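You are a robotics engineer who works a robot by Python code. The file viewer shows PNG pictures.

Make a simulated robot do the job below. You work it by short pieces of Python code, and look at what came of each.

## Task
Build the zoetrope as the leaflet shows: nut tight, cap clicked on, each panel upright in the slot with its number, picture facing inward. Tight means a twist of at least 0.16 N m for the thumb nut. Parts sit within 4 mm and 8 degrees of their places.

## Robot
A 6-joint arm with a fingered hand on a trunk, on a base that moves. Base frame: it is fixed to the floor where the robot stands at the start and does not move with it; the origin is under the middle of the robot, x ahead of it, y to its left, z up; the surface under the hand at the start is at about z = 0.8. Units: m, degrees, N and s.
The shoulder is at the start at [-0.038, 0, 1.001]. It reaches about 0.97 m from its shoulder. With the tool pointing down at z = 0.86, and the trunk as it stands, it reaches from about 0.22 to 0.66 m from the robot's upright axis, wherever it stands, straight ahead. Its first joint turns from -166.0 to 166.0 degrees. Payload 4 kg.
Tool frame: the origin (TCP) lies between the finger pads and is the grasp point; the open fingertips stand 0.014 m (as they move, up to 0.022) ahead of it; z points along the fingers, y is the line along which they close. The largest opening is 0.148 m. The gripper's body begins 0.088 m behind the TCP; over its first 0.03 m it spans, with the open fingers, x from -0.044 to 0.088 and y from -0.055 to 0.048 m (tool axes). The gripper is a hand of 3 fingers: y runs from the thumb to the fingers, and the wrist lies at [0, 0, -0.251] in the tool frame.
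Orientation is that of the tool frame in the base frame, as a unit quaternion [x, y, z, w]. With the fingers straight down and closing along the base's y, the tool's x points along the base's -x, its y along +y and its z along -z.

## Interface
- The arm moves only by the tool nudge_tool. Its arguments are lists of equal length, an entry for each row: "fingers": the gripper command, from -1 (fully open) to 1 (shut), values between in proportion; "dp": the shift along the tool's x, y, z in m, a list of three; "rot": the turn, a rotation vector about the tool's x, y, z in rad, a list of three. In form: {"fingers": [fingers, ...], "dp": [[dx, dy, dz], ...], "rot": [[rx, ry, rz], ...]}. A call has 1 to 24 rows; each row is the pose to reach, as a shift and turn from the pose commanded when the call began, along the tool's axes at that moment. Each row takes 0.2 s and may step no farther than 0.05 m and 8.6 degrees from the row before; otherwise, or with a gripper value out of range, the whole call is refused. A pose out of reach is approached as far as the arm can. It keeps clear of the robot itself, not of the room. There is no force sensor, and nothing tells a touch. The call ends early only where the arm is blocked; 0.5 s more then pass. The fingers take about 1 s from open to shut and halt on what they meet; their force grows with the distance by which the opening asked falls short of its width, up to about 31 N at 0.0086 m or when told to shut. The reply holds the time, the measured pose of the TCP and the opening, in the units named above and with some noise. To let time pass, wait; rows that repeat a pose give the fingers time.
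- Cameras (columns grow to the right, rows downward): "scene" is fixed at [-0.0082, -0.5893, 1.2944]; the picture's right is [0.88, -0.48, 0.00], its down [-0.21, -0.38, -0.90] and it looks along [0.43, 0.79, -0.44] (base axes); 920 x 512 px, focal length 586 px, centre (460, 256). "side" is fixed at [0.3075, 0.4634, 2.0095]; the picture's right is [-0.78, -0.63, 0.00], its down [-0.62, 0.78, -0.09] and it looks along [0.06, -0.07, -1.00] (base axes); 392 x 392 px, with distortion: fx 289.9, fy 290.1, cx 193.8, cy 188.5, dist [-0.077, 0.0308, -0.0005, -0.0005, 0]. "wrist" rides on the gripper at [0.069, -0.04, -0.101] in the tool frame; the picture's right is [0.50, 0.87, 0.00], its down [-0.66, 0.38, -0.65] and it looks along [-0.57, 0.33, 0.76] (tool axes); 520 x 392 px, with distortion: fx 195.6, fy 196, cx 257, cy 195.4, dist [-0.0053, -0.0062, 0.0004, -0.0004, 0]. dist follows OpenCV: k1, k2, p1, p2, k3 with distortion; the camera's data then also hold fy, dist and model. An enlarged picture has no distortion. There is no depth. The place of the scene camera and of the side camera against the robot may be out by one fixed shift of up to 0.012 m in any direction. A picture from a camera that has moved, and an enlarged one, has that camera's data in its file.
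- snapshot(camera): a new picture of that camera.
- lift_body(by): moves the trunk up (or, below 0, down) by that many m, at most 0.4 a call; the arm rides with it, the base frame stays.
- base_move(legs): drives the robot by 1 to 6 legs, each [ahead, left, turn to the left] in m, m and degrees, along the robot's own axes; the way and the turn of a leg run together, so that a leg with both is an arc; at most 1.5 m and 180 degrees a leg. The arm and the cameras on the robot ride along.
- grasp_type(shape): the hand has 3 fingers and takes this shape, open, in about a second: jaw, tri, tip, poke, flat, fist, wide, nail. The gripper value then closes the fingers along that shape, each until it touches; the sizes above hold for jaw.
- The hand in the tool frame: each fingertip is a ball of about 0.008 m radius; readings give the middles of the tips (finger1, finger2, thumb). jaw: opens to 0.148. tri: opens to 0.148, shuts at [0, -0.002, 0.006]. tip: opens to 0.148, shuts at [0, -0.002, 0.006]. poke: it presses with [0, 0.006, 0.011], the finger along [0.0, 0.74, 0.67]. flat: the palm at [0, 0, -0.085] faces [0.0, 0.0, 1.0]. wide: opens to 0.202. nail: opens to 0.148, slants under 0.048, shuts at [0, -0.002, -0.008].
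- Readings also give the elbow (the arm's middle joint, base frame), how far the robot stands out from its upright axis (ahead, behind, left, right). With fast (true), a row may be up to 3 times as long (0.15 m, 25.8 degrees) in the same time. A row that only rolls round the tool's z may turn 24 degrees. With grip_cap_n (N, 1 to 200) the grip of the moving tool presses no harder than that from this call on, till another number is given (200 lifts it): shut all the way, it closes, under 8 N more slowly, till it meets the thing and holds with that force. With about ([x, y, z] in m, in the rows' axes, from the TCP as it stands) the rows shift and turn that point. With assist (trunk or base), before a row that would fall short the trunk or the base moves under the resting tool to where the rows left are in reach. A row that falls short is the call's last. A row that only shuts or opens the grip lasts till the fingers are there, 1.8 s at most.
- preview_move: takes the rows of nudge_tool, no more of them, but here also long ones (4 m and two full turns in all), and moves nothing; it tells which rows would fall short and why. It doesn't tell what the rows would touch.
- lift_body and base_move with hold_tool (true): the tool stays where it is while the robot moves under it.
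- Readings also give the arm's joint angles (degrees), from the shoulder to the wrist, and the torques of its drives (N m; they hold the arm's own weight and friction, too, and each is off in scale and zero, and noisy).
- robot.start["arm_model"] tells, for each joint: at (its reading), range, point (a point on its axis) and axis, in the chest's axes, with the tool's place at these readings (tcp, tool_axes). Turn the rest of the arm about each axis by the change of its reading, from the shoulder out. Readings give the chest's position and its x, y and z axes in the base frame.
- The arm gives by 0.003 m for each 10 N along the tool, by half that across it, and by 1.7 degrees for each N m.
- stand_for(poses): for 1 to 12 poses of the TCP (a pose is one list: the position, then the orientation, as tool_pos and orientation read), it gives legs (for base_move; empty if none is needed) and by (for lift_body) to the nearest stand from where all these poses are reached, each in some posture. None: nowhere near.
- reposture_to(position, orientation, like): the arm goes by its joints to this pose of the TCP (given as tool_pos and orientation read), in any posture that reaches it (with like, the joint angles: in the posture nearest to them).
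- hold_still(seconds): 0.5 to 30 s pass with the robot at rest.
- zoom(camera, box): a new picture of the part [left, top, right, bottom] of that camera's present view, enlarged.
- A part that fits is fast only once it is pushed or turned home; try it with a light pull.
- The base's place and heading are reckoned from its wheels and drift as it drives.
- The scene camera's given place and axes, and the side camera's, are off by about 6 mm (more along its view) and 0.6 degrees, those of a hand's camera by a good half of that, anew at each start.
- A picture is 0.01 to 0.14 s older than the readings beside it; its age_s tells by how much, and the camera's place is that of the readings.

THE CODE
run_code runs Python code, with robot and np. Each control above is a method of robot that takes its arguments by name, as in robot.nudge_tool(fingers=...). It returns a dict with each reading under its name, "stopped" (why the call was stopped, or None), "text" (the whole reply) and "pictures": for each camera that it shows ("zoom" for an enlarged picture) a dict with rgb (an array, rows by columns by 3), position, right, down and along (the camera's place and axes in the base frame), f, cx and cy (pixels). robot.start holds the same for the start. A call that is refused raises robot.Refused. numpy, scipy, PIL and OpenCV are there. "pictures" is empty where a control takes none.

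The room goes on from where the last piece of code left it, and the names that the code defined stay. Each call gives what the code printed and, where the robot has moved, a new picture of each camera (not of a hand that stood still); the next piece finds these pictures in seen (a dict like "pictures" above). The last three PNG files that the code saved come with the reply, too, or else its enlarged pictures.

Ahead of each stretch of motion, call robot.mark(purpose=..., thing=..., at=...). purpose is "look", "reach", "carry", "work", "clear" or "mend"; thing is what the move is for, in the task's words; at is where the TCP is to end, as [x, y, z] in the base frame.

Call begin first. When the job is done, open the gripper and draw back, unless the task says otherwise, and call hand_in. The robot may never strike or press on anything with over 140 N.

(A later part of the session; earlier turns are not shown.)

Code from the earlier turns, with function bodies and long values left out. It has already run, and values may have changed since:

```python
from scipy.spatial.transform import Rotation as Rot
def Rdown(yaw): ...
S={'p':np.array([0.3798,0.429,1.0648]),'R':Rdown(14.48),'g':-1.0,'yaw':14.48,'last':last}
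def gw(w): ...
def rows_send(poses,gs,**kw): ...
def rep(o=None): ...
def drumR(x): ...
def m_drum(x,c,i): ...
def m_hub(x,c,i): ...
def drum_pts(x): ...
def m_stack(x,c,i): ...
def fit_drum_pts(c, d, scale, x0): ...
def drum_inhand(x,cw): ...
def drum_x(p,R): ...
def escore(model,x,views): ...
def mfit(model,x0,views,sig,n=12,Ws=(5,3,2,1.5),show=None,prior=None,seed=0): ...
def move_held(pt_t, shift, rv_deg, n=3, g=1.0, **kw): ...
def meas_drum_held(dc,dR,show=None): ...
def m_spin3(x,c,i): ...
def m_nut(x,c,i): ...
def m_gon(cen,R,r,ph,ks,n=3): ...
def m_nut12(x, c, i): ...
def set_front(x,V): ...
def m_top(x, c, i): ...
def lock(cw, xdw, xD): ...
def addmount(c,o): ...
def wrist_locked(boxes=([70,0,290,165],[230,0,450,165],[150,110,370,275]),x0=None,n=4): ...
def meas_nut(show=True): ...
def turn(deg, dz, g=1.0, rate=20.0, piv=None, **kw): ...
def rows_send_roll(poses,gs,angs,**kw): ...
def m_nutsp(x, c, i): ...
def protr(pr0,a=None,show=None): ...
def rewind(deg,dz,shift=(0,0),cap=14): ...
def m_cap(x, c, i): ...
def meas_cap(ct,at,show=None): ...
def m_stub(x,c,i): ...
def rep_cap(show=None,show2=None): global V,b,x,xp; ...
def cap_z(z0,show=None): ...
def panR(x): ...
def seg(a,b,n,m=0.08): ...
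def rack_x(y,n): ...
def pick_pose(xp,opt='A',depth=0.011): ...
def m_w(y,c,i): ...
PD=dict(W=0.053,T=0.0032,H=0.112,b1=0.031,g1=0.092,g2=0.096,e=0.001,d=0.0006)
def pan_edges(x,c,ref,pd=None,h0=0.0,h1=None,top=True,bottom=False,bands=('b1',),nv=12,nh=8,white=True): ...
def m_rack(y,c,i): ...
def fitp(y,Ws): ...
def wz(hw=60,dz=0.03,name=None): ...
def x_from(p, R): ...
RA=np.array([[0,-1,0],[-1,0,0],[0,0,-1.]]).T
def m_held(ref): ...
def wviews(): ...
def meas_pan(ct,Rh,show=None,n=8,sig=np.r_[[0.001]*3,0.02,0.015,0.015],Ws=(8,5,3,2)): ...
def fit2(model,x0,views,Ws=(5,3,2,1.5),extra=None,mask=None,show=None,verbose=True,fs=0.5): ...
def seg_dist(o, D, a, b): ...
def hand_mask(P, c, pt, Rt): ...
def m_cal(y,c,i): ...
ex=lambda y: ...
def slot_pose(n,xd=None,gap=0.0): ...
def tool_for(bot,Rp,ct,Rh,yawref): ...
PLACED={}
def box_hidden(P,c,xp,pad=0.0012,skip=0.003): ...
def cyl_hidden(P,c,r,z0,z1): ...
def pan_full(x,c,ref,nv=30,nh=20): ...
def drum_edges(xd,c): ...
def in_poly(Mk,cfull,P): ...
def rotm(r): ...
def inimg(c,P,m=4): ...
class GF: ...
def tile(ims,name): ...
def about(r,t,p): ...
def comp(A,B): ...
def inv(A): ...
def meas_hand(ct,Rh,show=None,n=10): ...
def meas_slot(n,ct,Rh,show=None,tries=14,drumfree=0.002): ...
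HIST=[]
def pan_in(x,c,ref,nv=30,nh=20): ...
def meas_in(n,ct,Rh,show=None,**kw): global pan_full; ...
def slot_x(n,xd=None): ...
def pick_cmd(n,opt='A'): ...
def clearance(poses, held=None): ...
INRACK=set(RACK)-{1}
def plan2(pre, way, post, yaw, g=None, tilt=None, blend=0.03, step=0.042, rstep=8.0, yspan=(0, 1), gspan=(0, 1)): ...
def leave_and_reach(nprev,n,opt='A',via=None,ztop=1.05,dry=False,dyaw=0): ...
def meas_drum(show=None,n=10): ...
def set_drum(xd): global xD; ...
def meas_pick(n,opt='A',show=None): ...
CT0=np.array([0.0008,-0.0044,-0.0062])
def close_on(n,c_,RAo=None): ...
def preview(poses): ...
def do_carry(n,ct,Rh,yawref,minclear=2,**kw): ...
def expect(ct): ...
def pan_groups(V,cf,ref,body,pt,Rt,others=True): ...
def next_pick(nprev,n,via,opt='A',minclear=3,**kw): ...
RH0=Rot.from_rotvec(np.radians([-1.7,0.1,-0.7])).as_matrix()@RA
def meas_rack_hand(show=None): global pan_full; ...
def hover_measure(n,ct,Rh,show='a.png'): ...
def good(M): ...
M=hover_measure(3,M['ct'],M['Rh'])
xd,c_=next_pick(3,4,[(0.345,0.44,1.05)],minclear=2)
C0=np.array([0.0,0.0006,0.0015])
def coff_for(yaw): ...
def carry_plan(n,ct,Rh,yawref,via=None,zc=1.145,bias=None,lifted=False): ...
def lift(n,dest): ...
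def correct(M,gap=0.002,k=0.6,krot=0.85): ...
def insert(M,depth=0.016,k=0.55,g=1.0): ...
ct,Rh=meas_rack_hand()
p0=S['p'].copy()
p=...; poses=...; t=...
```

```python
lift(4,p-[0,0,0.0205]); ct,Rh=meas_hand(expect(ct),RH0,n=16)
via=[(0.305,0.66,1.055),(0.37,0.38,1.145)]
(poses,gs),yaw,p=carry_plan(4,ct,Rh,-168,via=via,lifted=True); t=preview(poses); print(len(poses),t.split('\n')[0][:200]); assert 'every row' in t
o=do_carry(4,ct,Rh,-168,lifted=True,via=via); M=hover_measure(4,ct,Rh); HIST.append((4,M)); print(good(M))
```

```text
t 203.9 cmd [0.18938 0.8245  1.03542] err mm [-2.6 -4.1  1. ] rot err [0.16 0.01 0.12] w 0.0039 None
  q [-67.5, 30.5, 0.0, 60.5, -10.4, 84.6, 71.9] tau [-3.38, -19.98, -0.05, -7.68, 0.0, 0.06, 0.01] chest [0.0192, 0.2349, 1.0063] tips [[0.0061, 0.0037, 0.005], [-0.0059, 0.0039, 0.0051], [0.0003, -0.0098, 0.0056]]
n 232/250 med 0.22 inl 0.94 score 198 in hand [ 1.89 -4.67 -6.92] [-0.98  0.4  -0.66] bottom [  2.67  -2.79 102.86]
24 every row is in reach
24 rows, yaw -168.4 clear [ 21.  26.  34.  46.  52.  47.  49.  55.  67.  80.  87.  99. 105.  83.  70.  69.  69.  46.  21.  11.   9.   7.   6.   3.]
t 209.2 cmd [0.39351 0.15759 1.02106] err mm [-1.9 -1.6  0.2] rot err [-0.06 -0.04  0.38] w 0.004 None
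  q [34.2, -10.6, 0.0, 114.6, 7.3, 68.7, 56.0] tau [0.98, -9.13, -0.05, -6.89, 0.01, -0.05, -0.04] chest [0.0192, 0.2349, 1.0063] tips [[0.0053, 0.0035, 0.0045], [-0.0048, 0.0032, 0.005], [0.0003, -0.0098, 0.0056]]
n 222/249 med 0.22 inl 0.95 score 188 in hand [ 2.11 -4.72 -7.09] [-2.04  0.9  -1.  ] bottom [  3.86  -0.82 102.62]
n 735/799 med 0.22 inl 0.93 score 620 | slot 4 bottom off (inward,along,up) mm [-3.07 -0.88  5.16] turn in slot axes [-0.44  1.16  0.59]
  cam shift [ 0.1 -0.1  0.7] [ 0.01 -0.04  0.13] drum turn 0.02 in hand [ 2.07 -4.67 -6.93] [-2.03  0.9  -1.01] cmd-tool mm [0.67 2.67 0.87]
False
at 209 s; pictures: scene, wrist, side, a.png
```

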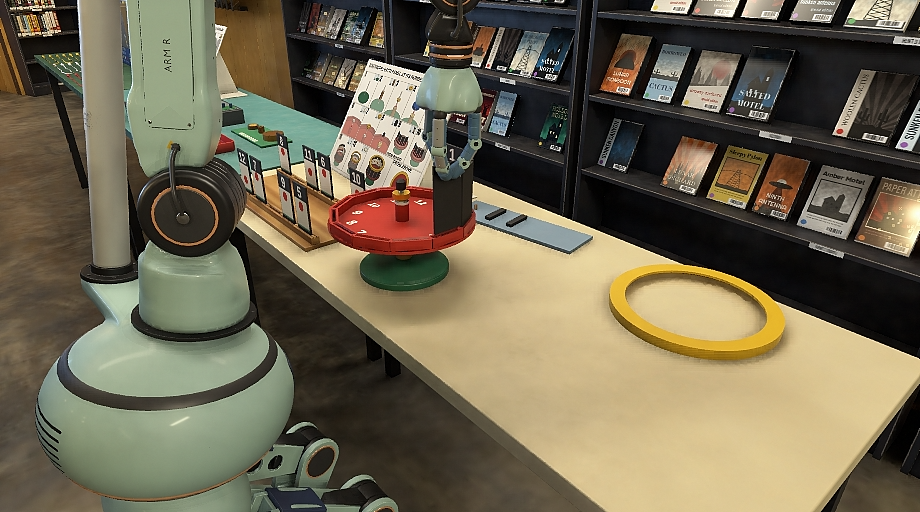

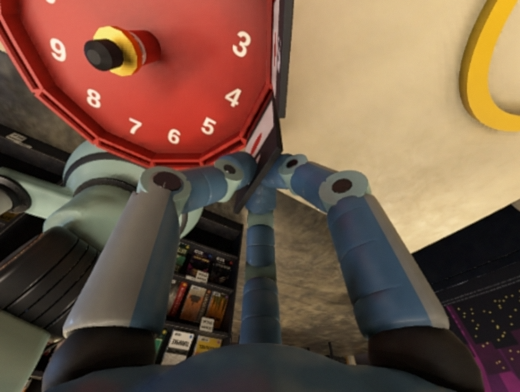

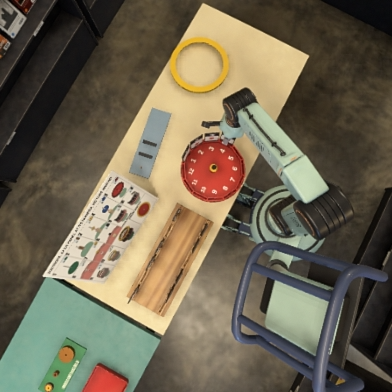

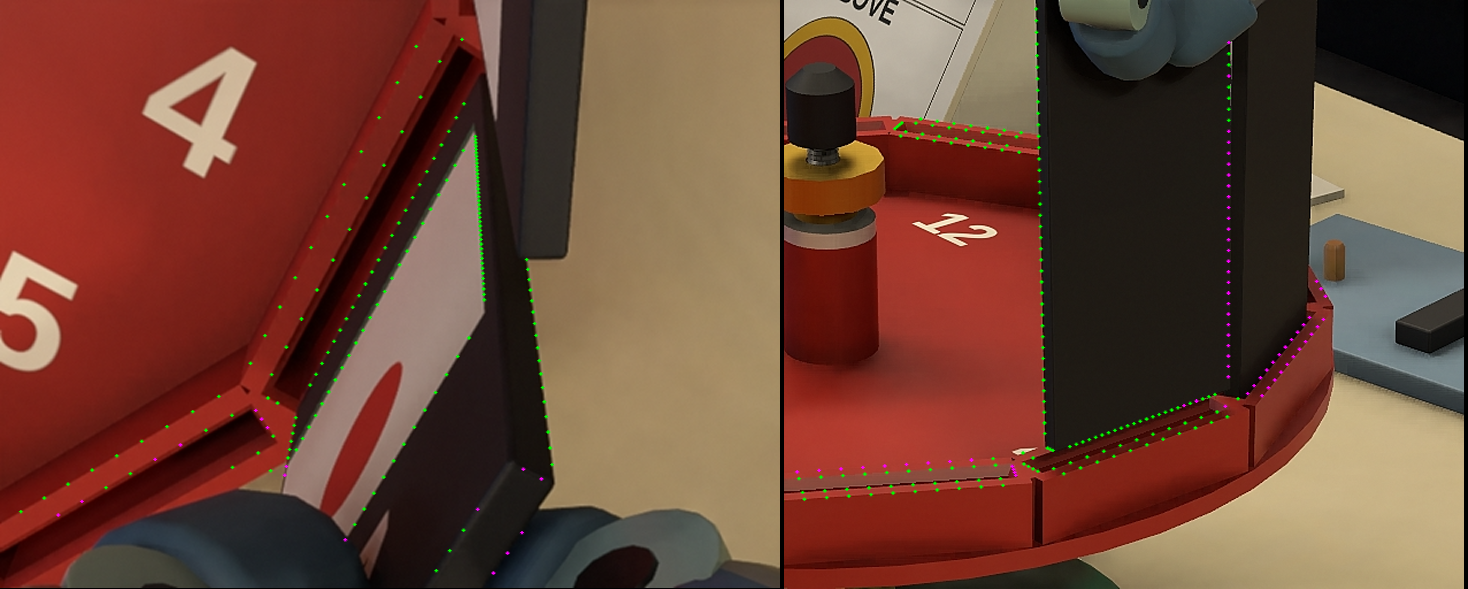

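```python
o=correct(M,k=0.7); M=hover_measure(4,M['ct'],M['Rh']); print(good(M))
if good(M): o=insert(M); M2=meas_in(4,M['ct'],M['Rh'],'b.png')
```

```text
t 209.9 cmd [0.39274 0.15787 1.01786] err mm [-0.5 -2.5  0.4] rot err [-0.01 -0.02  0.07] w 0.004 None
  q [34.9, -10.2, 0.0, 114.9, 8.5, 68.8, 55.6] tau [0.83, -8.94, 0.04, -7.44, 0.07, 0.0, -0.05] chest [0.0191, 0.2349, 1.0063] tips [[0.0053, 0.0035, 0.0045], [-0.0048, 0.0032, 0.005], [0.0003, -0.0098, 0.0056]]
n 237/251 med 0.15 inl 0.97 score 214 in hand [ 1.74 -4.27 -5.81] [-1.87  1.03 -1.12] bottom [  3.75  -0.71 103.92]
n 712/768 med 0.21 inl 0.93 score 606 | slot 4 bottom off (inward,along,up) mm [0.28 0.12 1.89] turn in slot axes [-0.58  0.06 -0.05]
  cam shift [-0.2 -1.  -0.2] [0.27 0.05 0.08] drum turn -0.0 in hand [ 1.89 -4.41 -6.19] [-1.91  0.95 -1.09] cmd-tool mm [1.42 1.59 0.22]
True
t 210.9 cmd [0.39241 0.15796 0.99997] err mm [-1.1 -0.6  0.9] rot err [-0.01 -0.02  0.07] w 0.004 None
  q [34.5, -9.4, 0.0, 117.0, 8.6, 65.9, 55.5] tau [0.26, -9.96, 0.01, -7.01, 0.05, 0.04, -0.06] chest [0.0192, 0.2349, 1.0063] tips [[0.0053, 0.0035, 0.0045], [-0.0048, 0.0032, 0.005], [0.0003, -0.0098, 0.0056]]
n 199/211 med 0.18 inl 0.93 score 171 in hand [ 2.04 -4.67 -6.93] [-2.    0.95 -0.99] bottom [  3.9   -0.85 102.79]
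n 598/651 med 0.20 inl 0.91 score 496 | slot 4 bottom off (inward,along,up) mm [ -0.04  -0.07 -14.99] turn in slot axes [-0.49  0.05 -0.23]
  cam shift [-0.8 -0.4 -0.8] [0.11 0.01 0.15] drum turn 0.01 in hand [ 2.06 -4.69 -7.  ] [-2.01  0.96 -0.99] cmd-tool mm [1.13 2.12 0.05]
at 211 s; pictures: scene, wrist, side, a.png, b.png
```

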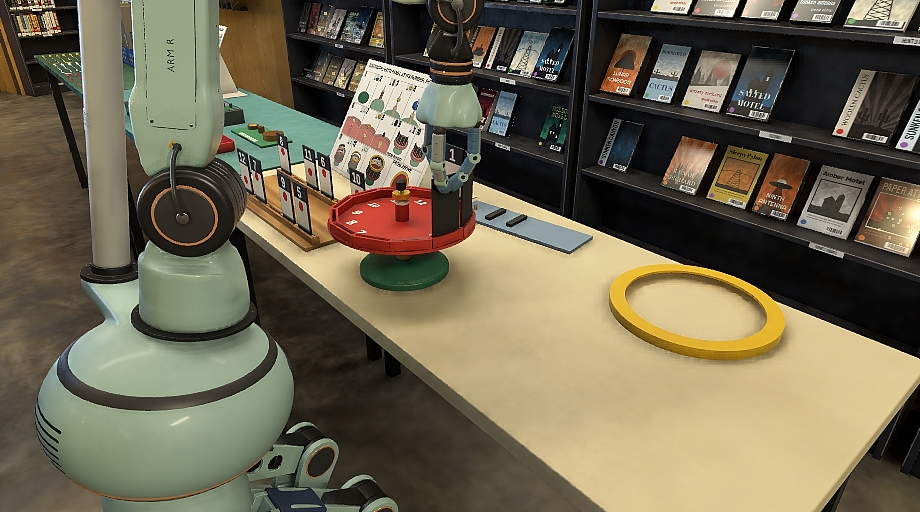

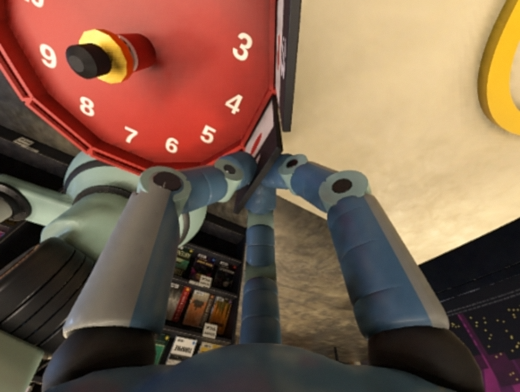

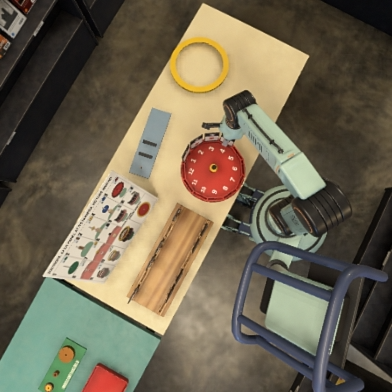

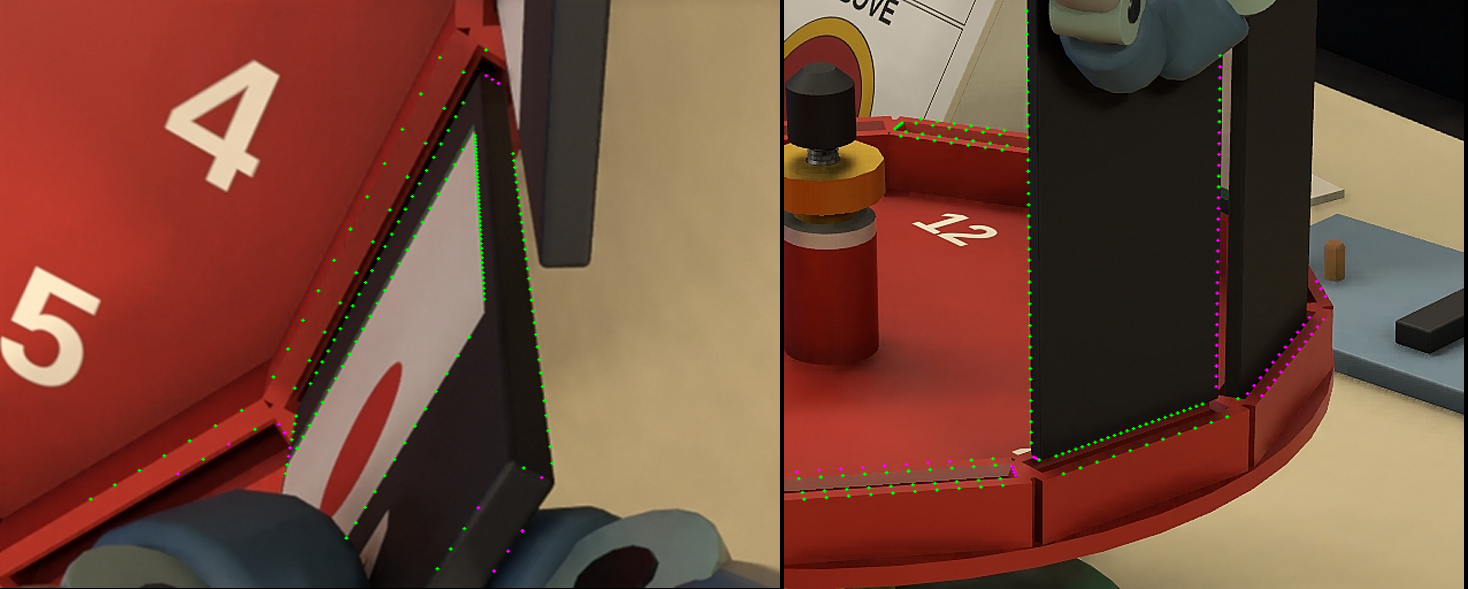

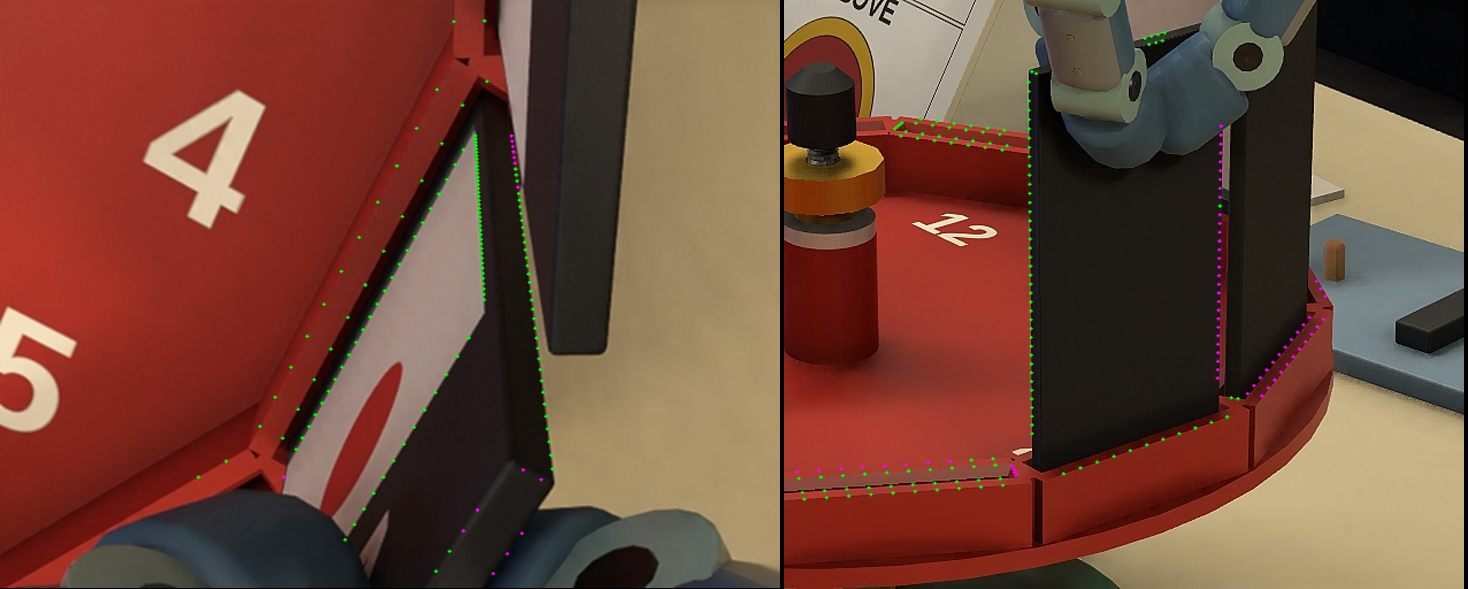

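```python
PLACED[4]=slot_x(4); RH0=Rot.from_rotvec(np.radians([-1.9,0.3,-0.6])).as_matrix()@RA; C0=np.array([0.0002,0.001,0.001])
xd,c_=next_pick(4,5,[(0.315,0.34,1.05)],minclear=2)
```

```text
18 rows, clear [ 3.  4. 15. 30. 47. 62. 62. 67. 75. 89. 89. 74. 55. 26.  8.  7.  7.]
every row is in reach
t 216.0 cmd [0.25275 0.48039 0.91342] err mm [-0.4  0.7  0.4] rot err [-0.18  0.15 -0.05] w 0.0348 None
  q [-39.3, -8.9, 0.0, 133.5, -9.9, 47.2, 49.5] tau [-0.66, -8.7, -0.07, -5.7, 0.08, -0.01, -0.1] chest [0.0192, 0.235, 1.0063] tips [[0.0216, 0.0118, 0.0061], [-0.0215, 0.0125, 0.0061], [0.0001, -0.0251, 0.0057]]
drum n 812/847 med 0.20 inl 0.94 score 676 [0.36729 0.2739  0.91334] tilt [0.78 1.19] az 11.73
pick 5 n 233/239 med 0.17 inl 0.86 score 188 top in tool [-0.9  -6.65 -5.8 ] shift [2.4 1.3 0.9]
at 216 s; pictures: scene, wrist, side, a.png, b.png
```

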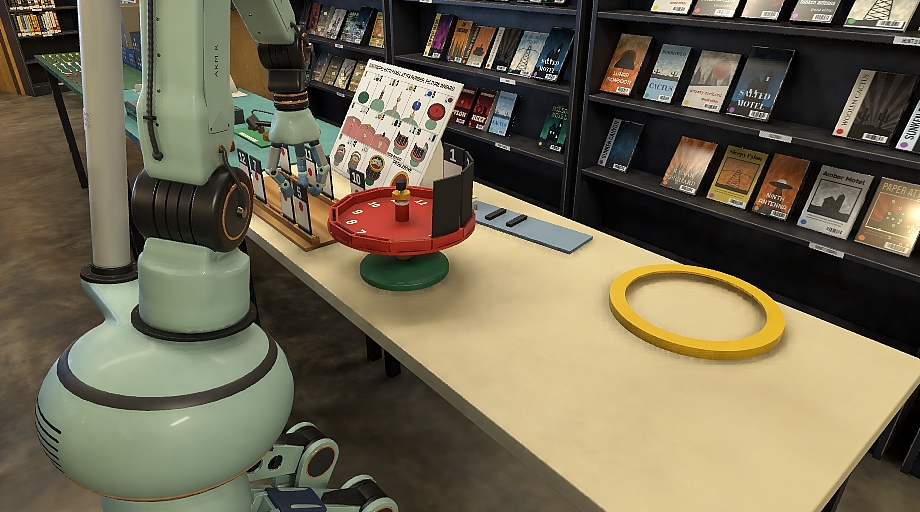

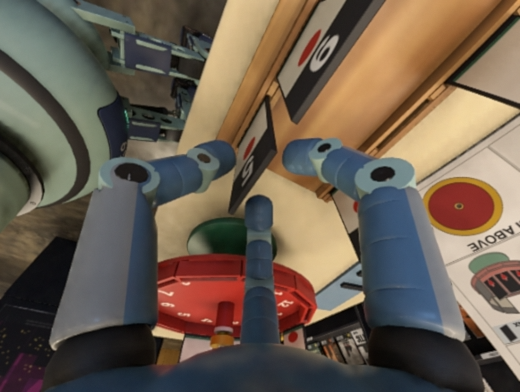

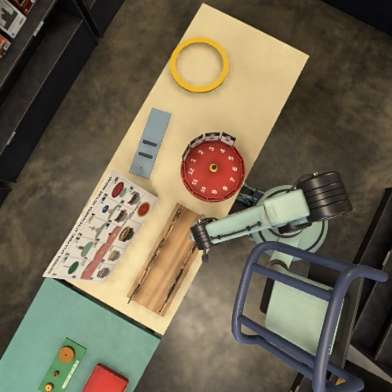

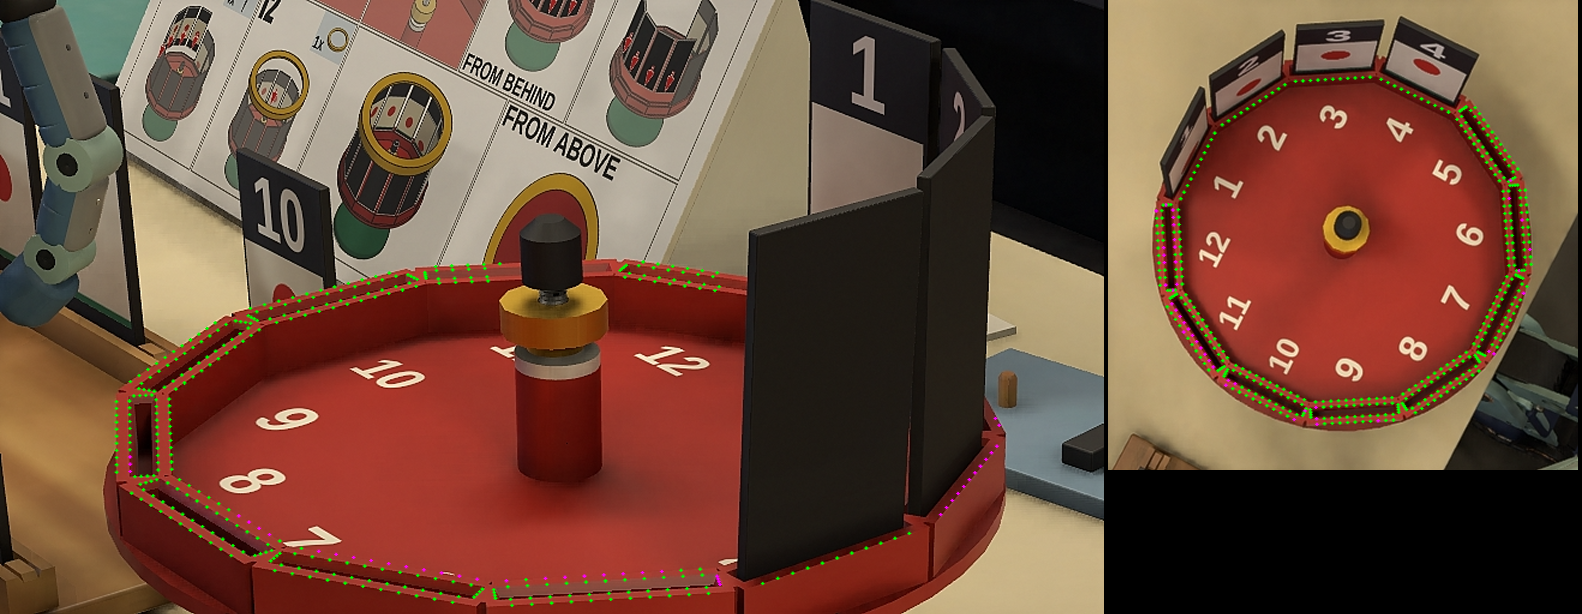

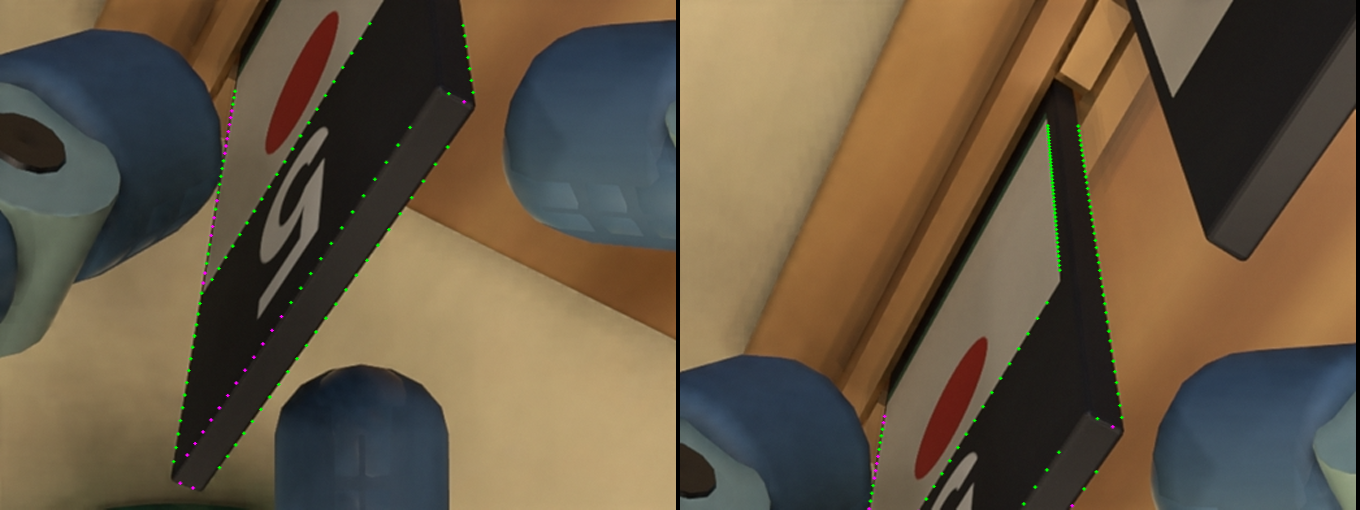

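```python
set_drum(xd)
def close_on(n,c_):
    e=c_-CT0; sh=np.array([0,e[1]*0.45 if abs(e[1])>0.0015 else 0,0]); p=S['p']+S['R']@sh
    if sh.any(): o=rows_send([(p,S['R'])]*2,[gw(0.02),1.0],grip_cap_n=15)
    else: o=rows_send([(p,S['R'])],[1.0],grip_cap_n=15)
    rep(o); INRACK.discard(n); return o
def expect(ct): return np.array([ct[0]+0.0001,-0.0046,ct[2]-0.0009])
def rh_expect(ct,Rh):
    r=np.degrees(Rot.from_matrix(Rh@RA.T).as_rotvec()); return Rot.from_rotvec(np.radians([-1.9,(ct[0]*1000-0.6)*0.55,r[2]])).as_matrix()@RA
o=close_on(5,c_); ct,Rh=meas_rack_hand(); ce,Re=expect(ct),rh_expect(ct,Rh)
(poses,gs),yaw,p=carry_plan(5,ce,Re,-198); t=preview(poses); print(len(poses),t.split('\n')[0][:250]); print(clearance([(S['p'],S['R'])]+poses,held=True))
```

```text
t 217.7 cmd [0.25176 0.4802  0.91342] err mm [-2.3 -0.6  0.5] rot err [-0.09  0.07 -0.05] w 0.0034 None
  q [-39.4, -9.2, 0.0, 133.8, -9.9, 47.2, 49.7] tau [-0.5, -7.98, 0.02, -5.96, -0.03, 0.02, -0.02] chest [0.0191, 0.2349, 1.0063] tips [[0.0057, 0.0039, 0.0072], [-0.0081, 0.0055, 0.0072], [-0.0005, -0.0139, 0.0059]]
n 201/210 med 0.18 inl 0.96 score 175 in hand [-0.27 -5.8  -6.14] [-0.21  0.23 -0.03] bottom [  0.17  -5.39 103.66]
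25 every row is in reach
[ 13.  13.  13.  13.  13.  23.  47.  72.  89.  95. 104. 114. 101.  85.  74.  71.  71.  64.  42.  20.   8.   5.   3.   3.   3.]
at 218 s; pictures: scene, wrist, side, 763_zoom.png, 764_zoom.png
```

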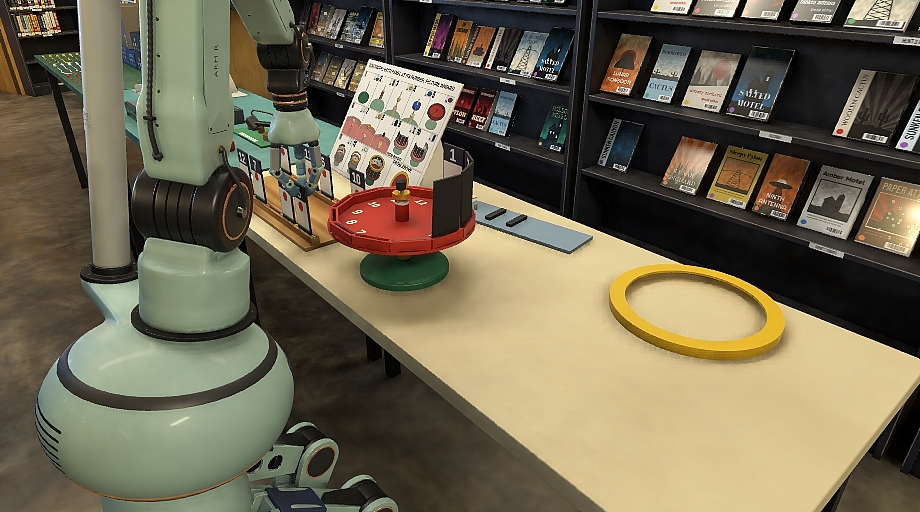

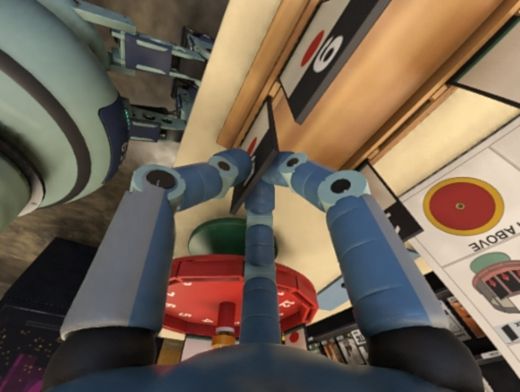

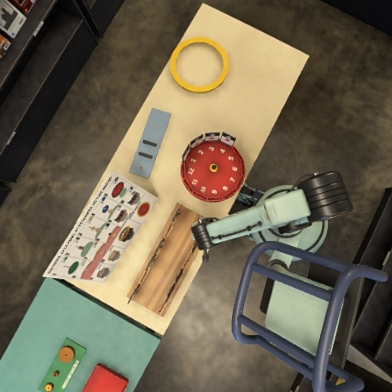

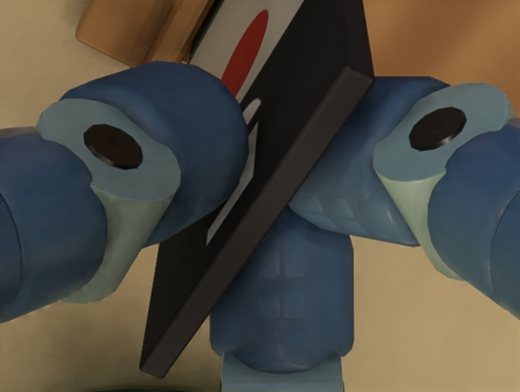

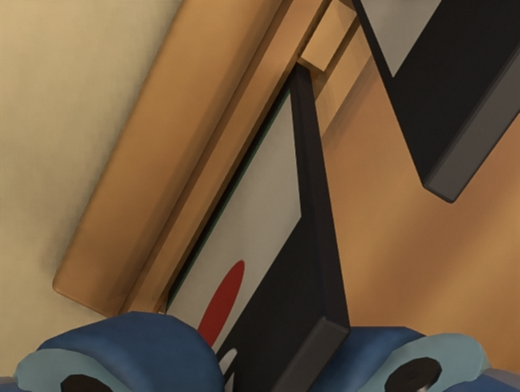

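```python
plan2.__defaults__=(None,None,0.03,0.044,8.5,(0,1),(0,1))
o=do_carry(5,ce,Re,-198); M=hover_measure(5,ce,Re); HIST.append((5,M)); print(good(M))
```

```text
24 rows, yaw -198.3 clear [ 13.  13.  13.  13.  13.  23.  49.  76.  90.  97. 108. 109.  91.  77.  71.  71.  67.  44.  20.   8.   5.   3.   3.   3.]
t 222.9 cmd [0.33369 0.16048 1.02065] err mm [-0.8 -0.1  0.1] rot err [-0.19  0.08  0.02] w 0.0034 None
  q [39.3, -19.7, 0.0, 124.3, 9.8, 68.0, 80.0] tau [0.66, -6.19, 0.06, -6.88, 0.1, -0.01, -0.07] chest [0.0192, 0.2349, 1.0063] tips [[0.0051, 0.004, 0.0049], [-0.0061, 0.0034, 0.0047], [-0.0001, -0.0108, 0.0043]]
n 235/245 med 0.17 inl 0.98 score 211 in hand [-0.45 -4.75 -7.14] [-1.04  1.3  -0.86] bottom [  2.06  -2.77 102.62]
n 814/877 med 0.20 inl 0.96 score 707 | slot 5 bottom off (inward,along,up) mm [ 2.12 -2.91  4.66] turn in slot axes [-1.67 -0.56  0.82]
  cam shift [-0.6 -1.8  0. ] [ 0.03 -0.02  0.16] drum turn 0.01 in hand [-0.42 -4.74 -7.12] [-1.05  1.21 -0.83] cmd-tool mm [1.2  0.82 0.95]
False
at 223 s; pictures: scene, wrist, side, a.png
```

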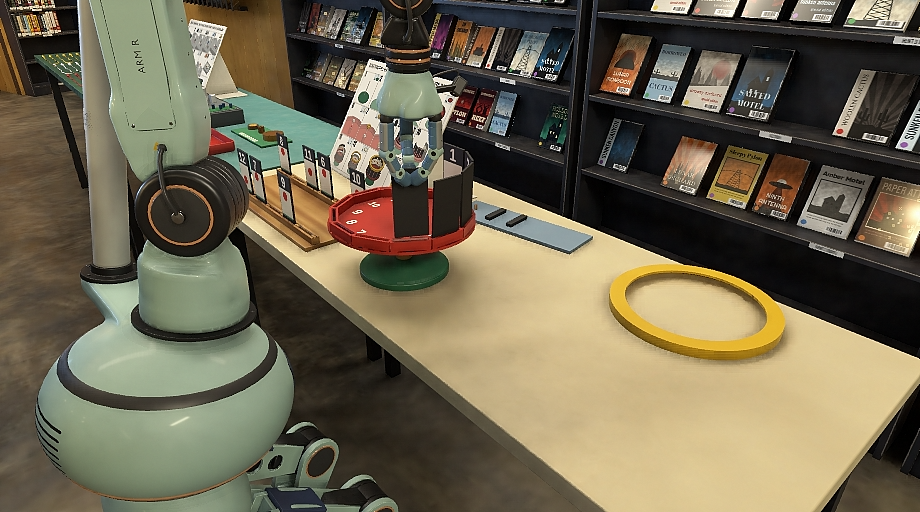

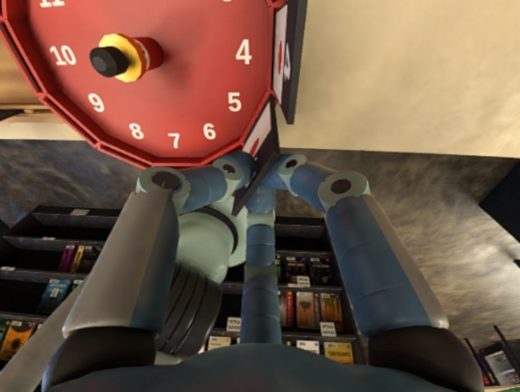

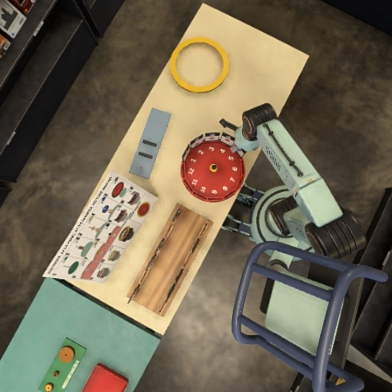

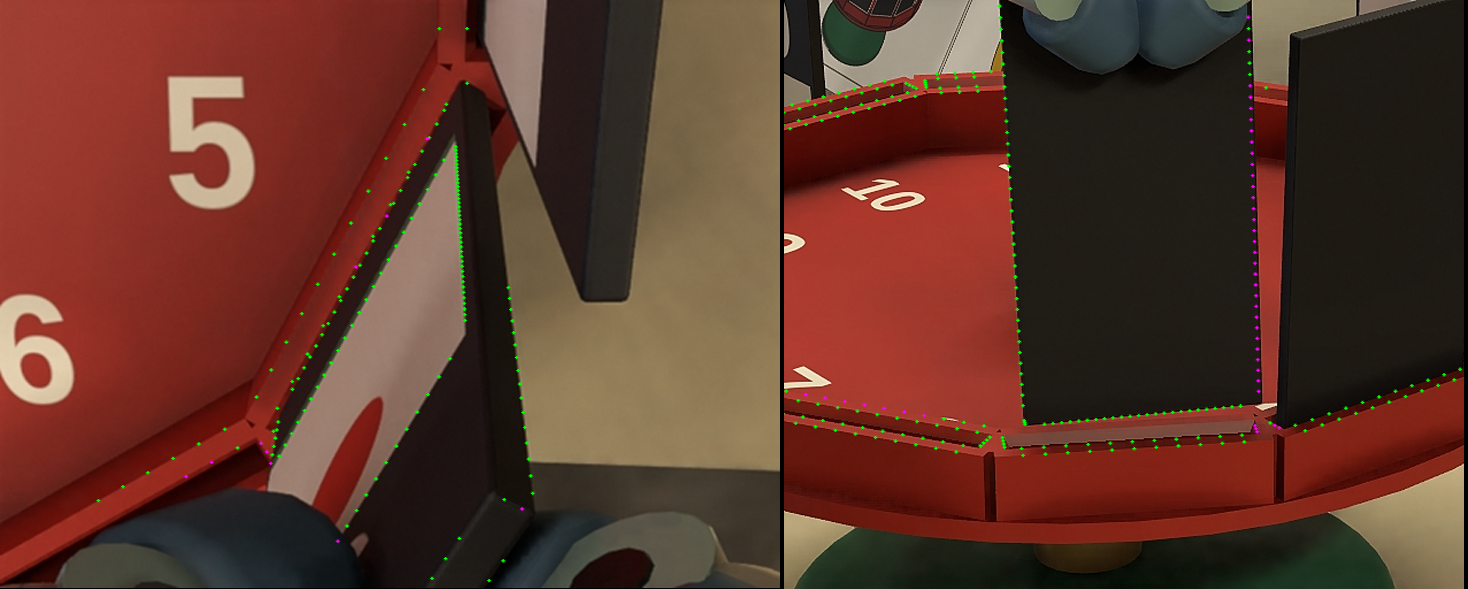

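```python
def finish(n,M,k=0.7):
    if not good(M): o=correct(M,k=k); M=hover_measure(n,M['ct'],M['Rh'],show=None); print(good(M))
    if good(M):
        o=insert(M,0.0163); M2=meas_in(n,M['ct'],M['Rh'],'b.png'); return M,M2
    return M,None
M,M2=finish(5,M)
```

```text
t 223.5 cmd [0.33358 0.15899 1.01801] err mm [ 0.7 -0.1  0.7] rot err [0.07 0.13 0.38] w 0.0034 None
  q [39.6, -18.5, 0.0, 123.6, 10.0, 69.0, 80.1] tau [0.38, -6.3, -0.32, -7.19, 0.01, 0.05, 0.0] chest [0.0195, 0.2347, 1.0064] tips [[0.0051, 0.004, 0.0049], [-0.0061, 0.0034, 0.0047], [-0.0001, -0.0108, 0.0043]]
n 239/247 med 0.18 inl 0.97 score 213 in hand [-0.49 -4.73 -7.06] [-1.07  1.28 -0.83] bottom [  1.97  -2.7  102.69]
n 816/879 med 0.20 inl 0.95 score 707 | slot 5 bottom off (inward,along,up) mm [ 1.   -0.7   2.13] turn in slot axes [-0.19 -0.88  0.22]
  cam shift [-1.3 -1.4 -0.3] [0.1  0.04 0.22] drum turn 0.01 in hand [-0.45 -4.74 -7.1 ] [-1.08  1.2  -0.81] cmd-tool mm [1.29 1.02 0.84]
True
t 224.5 cmd [0.33266 0.15883 0.99959] err mm [-1.4 -0.2  1. ] rot err [0.07 0.13 0.49] w 0.0034 None
  q [39.4, -17.6, 0.0, 126.0, 10.2, 65.7, 79.7] tau [0.5, -6.78, -0.26, -6.9, 0.06, -0.02, -0.1] chest [0.0192, 0.2349, 1.0063] tips [[0.0051, 0.004, 0.0049], [-0.0061, 0.0034, 0.0047], [-0.0001, -0.0108, 0.0043]]
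n 208/211 med 0.14 inl 0.98 score 189 in hand [-0.46 -4.7  -7.07] [-0.87  1.29 -0.77] bottom [  2.03  -3.04 102.69]
n 698/745 med 0.19 inl 0.94 score 594 | slot 5 bottom off (inward,along,up) mm [  0.06  -0.17 -15.46] turn in slot axes [-0.25 -0.97 -0.09]
  cam shift [-0.8 -1.4  0.1] [ 0.12 -0.07  0.27] drum turn 0.25 in hand [-0.44 -4.71 -7.1 ] [-0.89  1.23 -0.75] cmd-tool mm [1.21 1.62 0.  ]
at 225 s; pictures: scene, wrist, side, b.png
```

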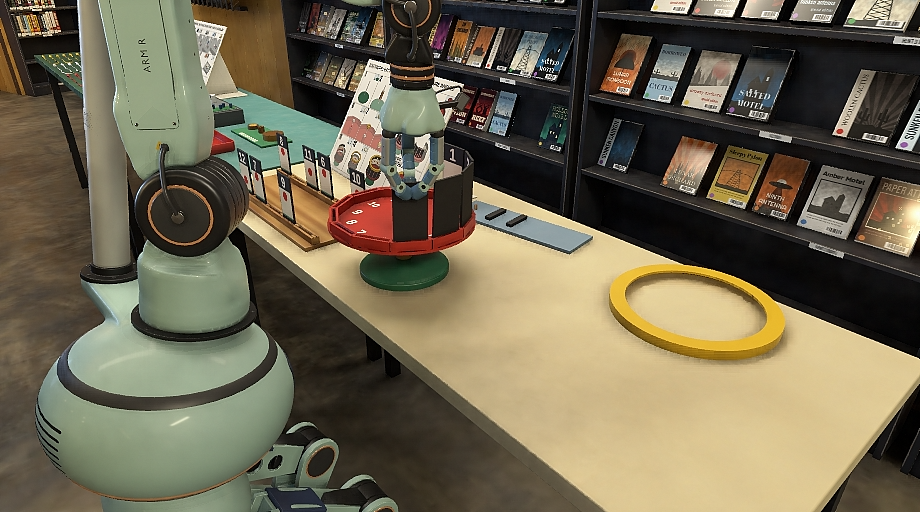

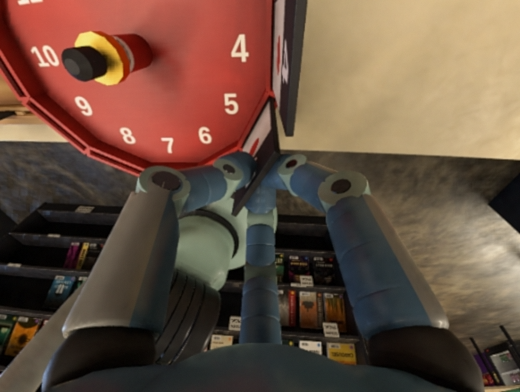

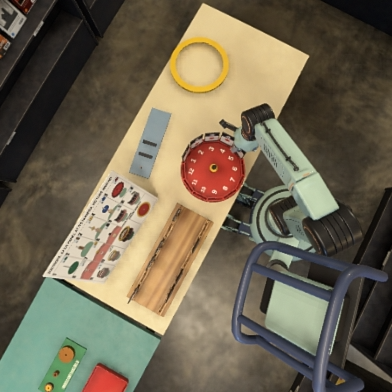

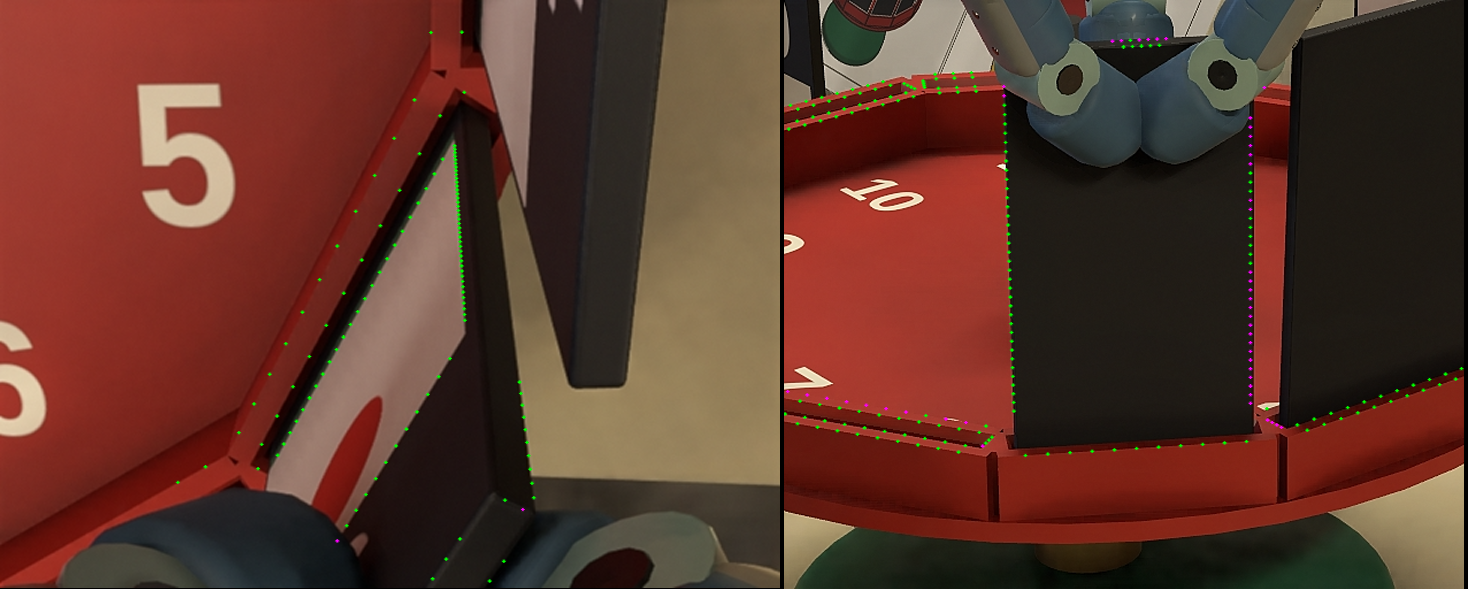

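```python
PLACED[5]=slot_x(5)
def pv(seq):
    poses=[(np.array(p,float),Rdown(y)) for p,y in seq]; t=preview(poses); print(t.split('\n')[0][:400])
p6=slot_pose(6)[0]; p7=slot_pose(7)[0]; p5=S['p']; print(p6,p7)
pv([((p5[0],p5[1],1.145),-198),((p6[0],p6[1],1.145),-228),((p6[0],p6[1],1.0),-228)])
for y7 in (-258.5,-262,-266):
    pv([((p5[0],p5[1],1.145),-198),((p6[0],p6[1],1.145),-228),((p7[0]-0.004,p7[1],1.145),y7),((p7[0]-0.004,p7[1],1.07),y7),((p7[0]-0.004,p7[1],1.0),y7)])
print(S['last']['text'])
```

```text
[0.28132 0.19722 0.91408] [0.25451 0.25048 0.91536]
every row is in reach
every row is in reach
every row is in reach
every row is in reach
t: 224.5
tool_pos: [0.3313, 0.1586, 1.0006]
orientation: [0.986, -0.161, -0.018, -0.023]
width: 0.0034
shape: jaw
fingertips: [[0.0051, 0.004, 0.0049], [-0.0061, 0.0034, 0.0047], [-0.0001, -0.0108, 0.0043]]
joint angles: [39.4, -17.6, 0.0, 126.0, 10.2, 65.7, 79.7]
joint torques: [0.5, -6.78, -0.26, -6.9, 0.06, -0.02, -0.1]
elbow: [0.0476, 0.2931, 1.3769]
joints allow a turn about the tool's z of: [90.0, -250.0]
trunk travel left (down, up): [-0.15, 0.167]
robot x, y, heading: [0.0857, 0.2495, 14.4]
stands out: [0.327, 0.316, 0.336, 0.26]
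chest position: [0.0192, 0.2349, 1.0063]
chest axes: [[0.9494, 0.2453, -0.196], [-0.2502, 0.9682, 0.0], [0.1898, 0.049, 0.9806]]
at 225 s; pictures: scene, wrist, side
```

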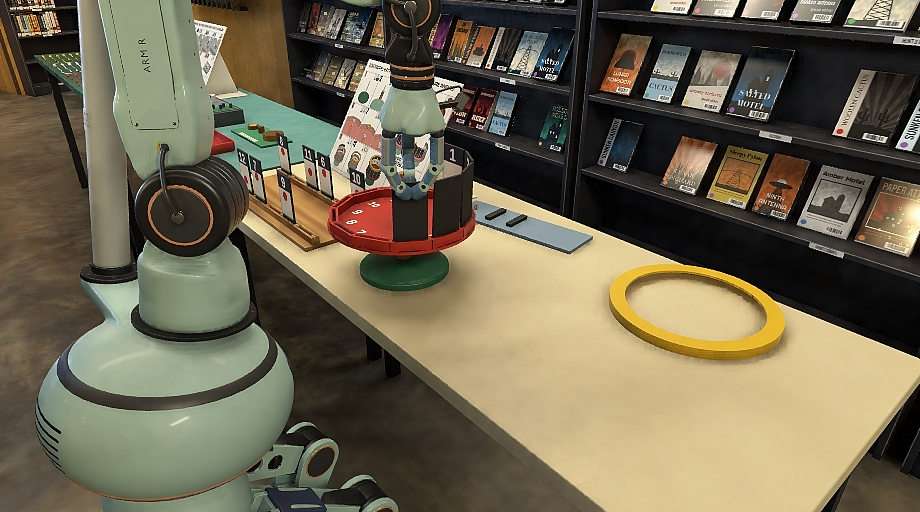

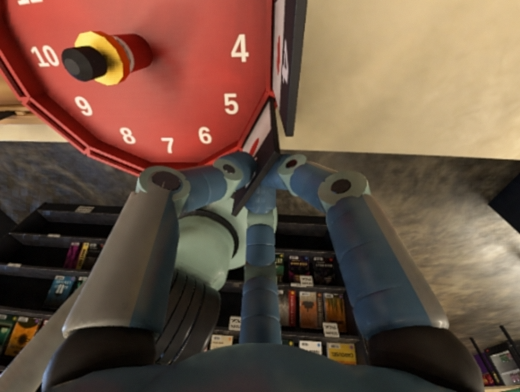

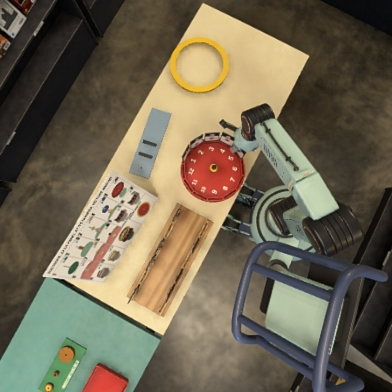

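```python
def rh_expect(ct,Rh):
    r=np.degrees(Rot.from_matrix(Rh@RA.T).as_rotvec()); return Rot.from_rotvec(np.radians([-1.7,0.6,r[2]-0.2])).as_matrix()@RA
POFF=np.array([0.0018,0.0018,0]); C0=np.array([0.0001,0.0008,0.0007])
xd,c_=next_pick(5,6,[(0.34,0.43,1.05)],minclear=2)
```

```text
21 rows, clear [  5.   6.  15.  29.  47.  62.  62.  71.  88. 109. 107.  98.  91.  82.  73.  55.  26.   8.   7.   7.]
every row is in reach
t 230.3 cmd [0.35008 0.64042 0.91342] err mm [-3.5 -0.9 -0.5] rot err [ 0.01 -0.16 -0.05] w 0.0338 None
  q [-41.6, 15.8, 0.0, 99.6, -9.1, 56.4, 50.2] tau [-1.81, -16.52, 0.03, -6.58, 0.0, -0.09, 0.0] chest [0.0191, 0.2349, 1.0063] tips [[0.0224, 0.0119, 0.0057], [-0.0219, 0.0126, 0.0066], [0.0, -0.0247, 0.0058]]
drum n 705/730 med 0.21 inl 0.92 score 580 [0.36721 0.2739  0.91329] tilt [1.05 0.91] az 11.96
pick 6 n 234/238 med 0.17 inl 0.93 score 194 top in tool [-0.05 -3.17 -6.33] shift [1.9 0.4 1.3]
at 230 s; pictures: scene, wrist, side, a.png, b.png
```

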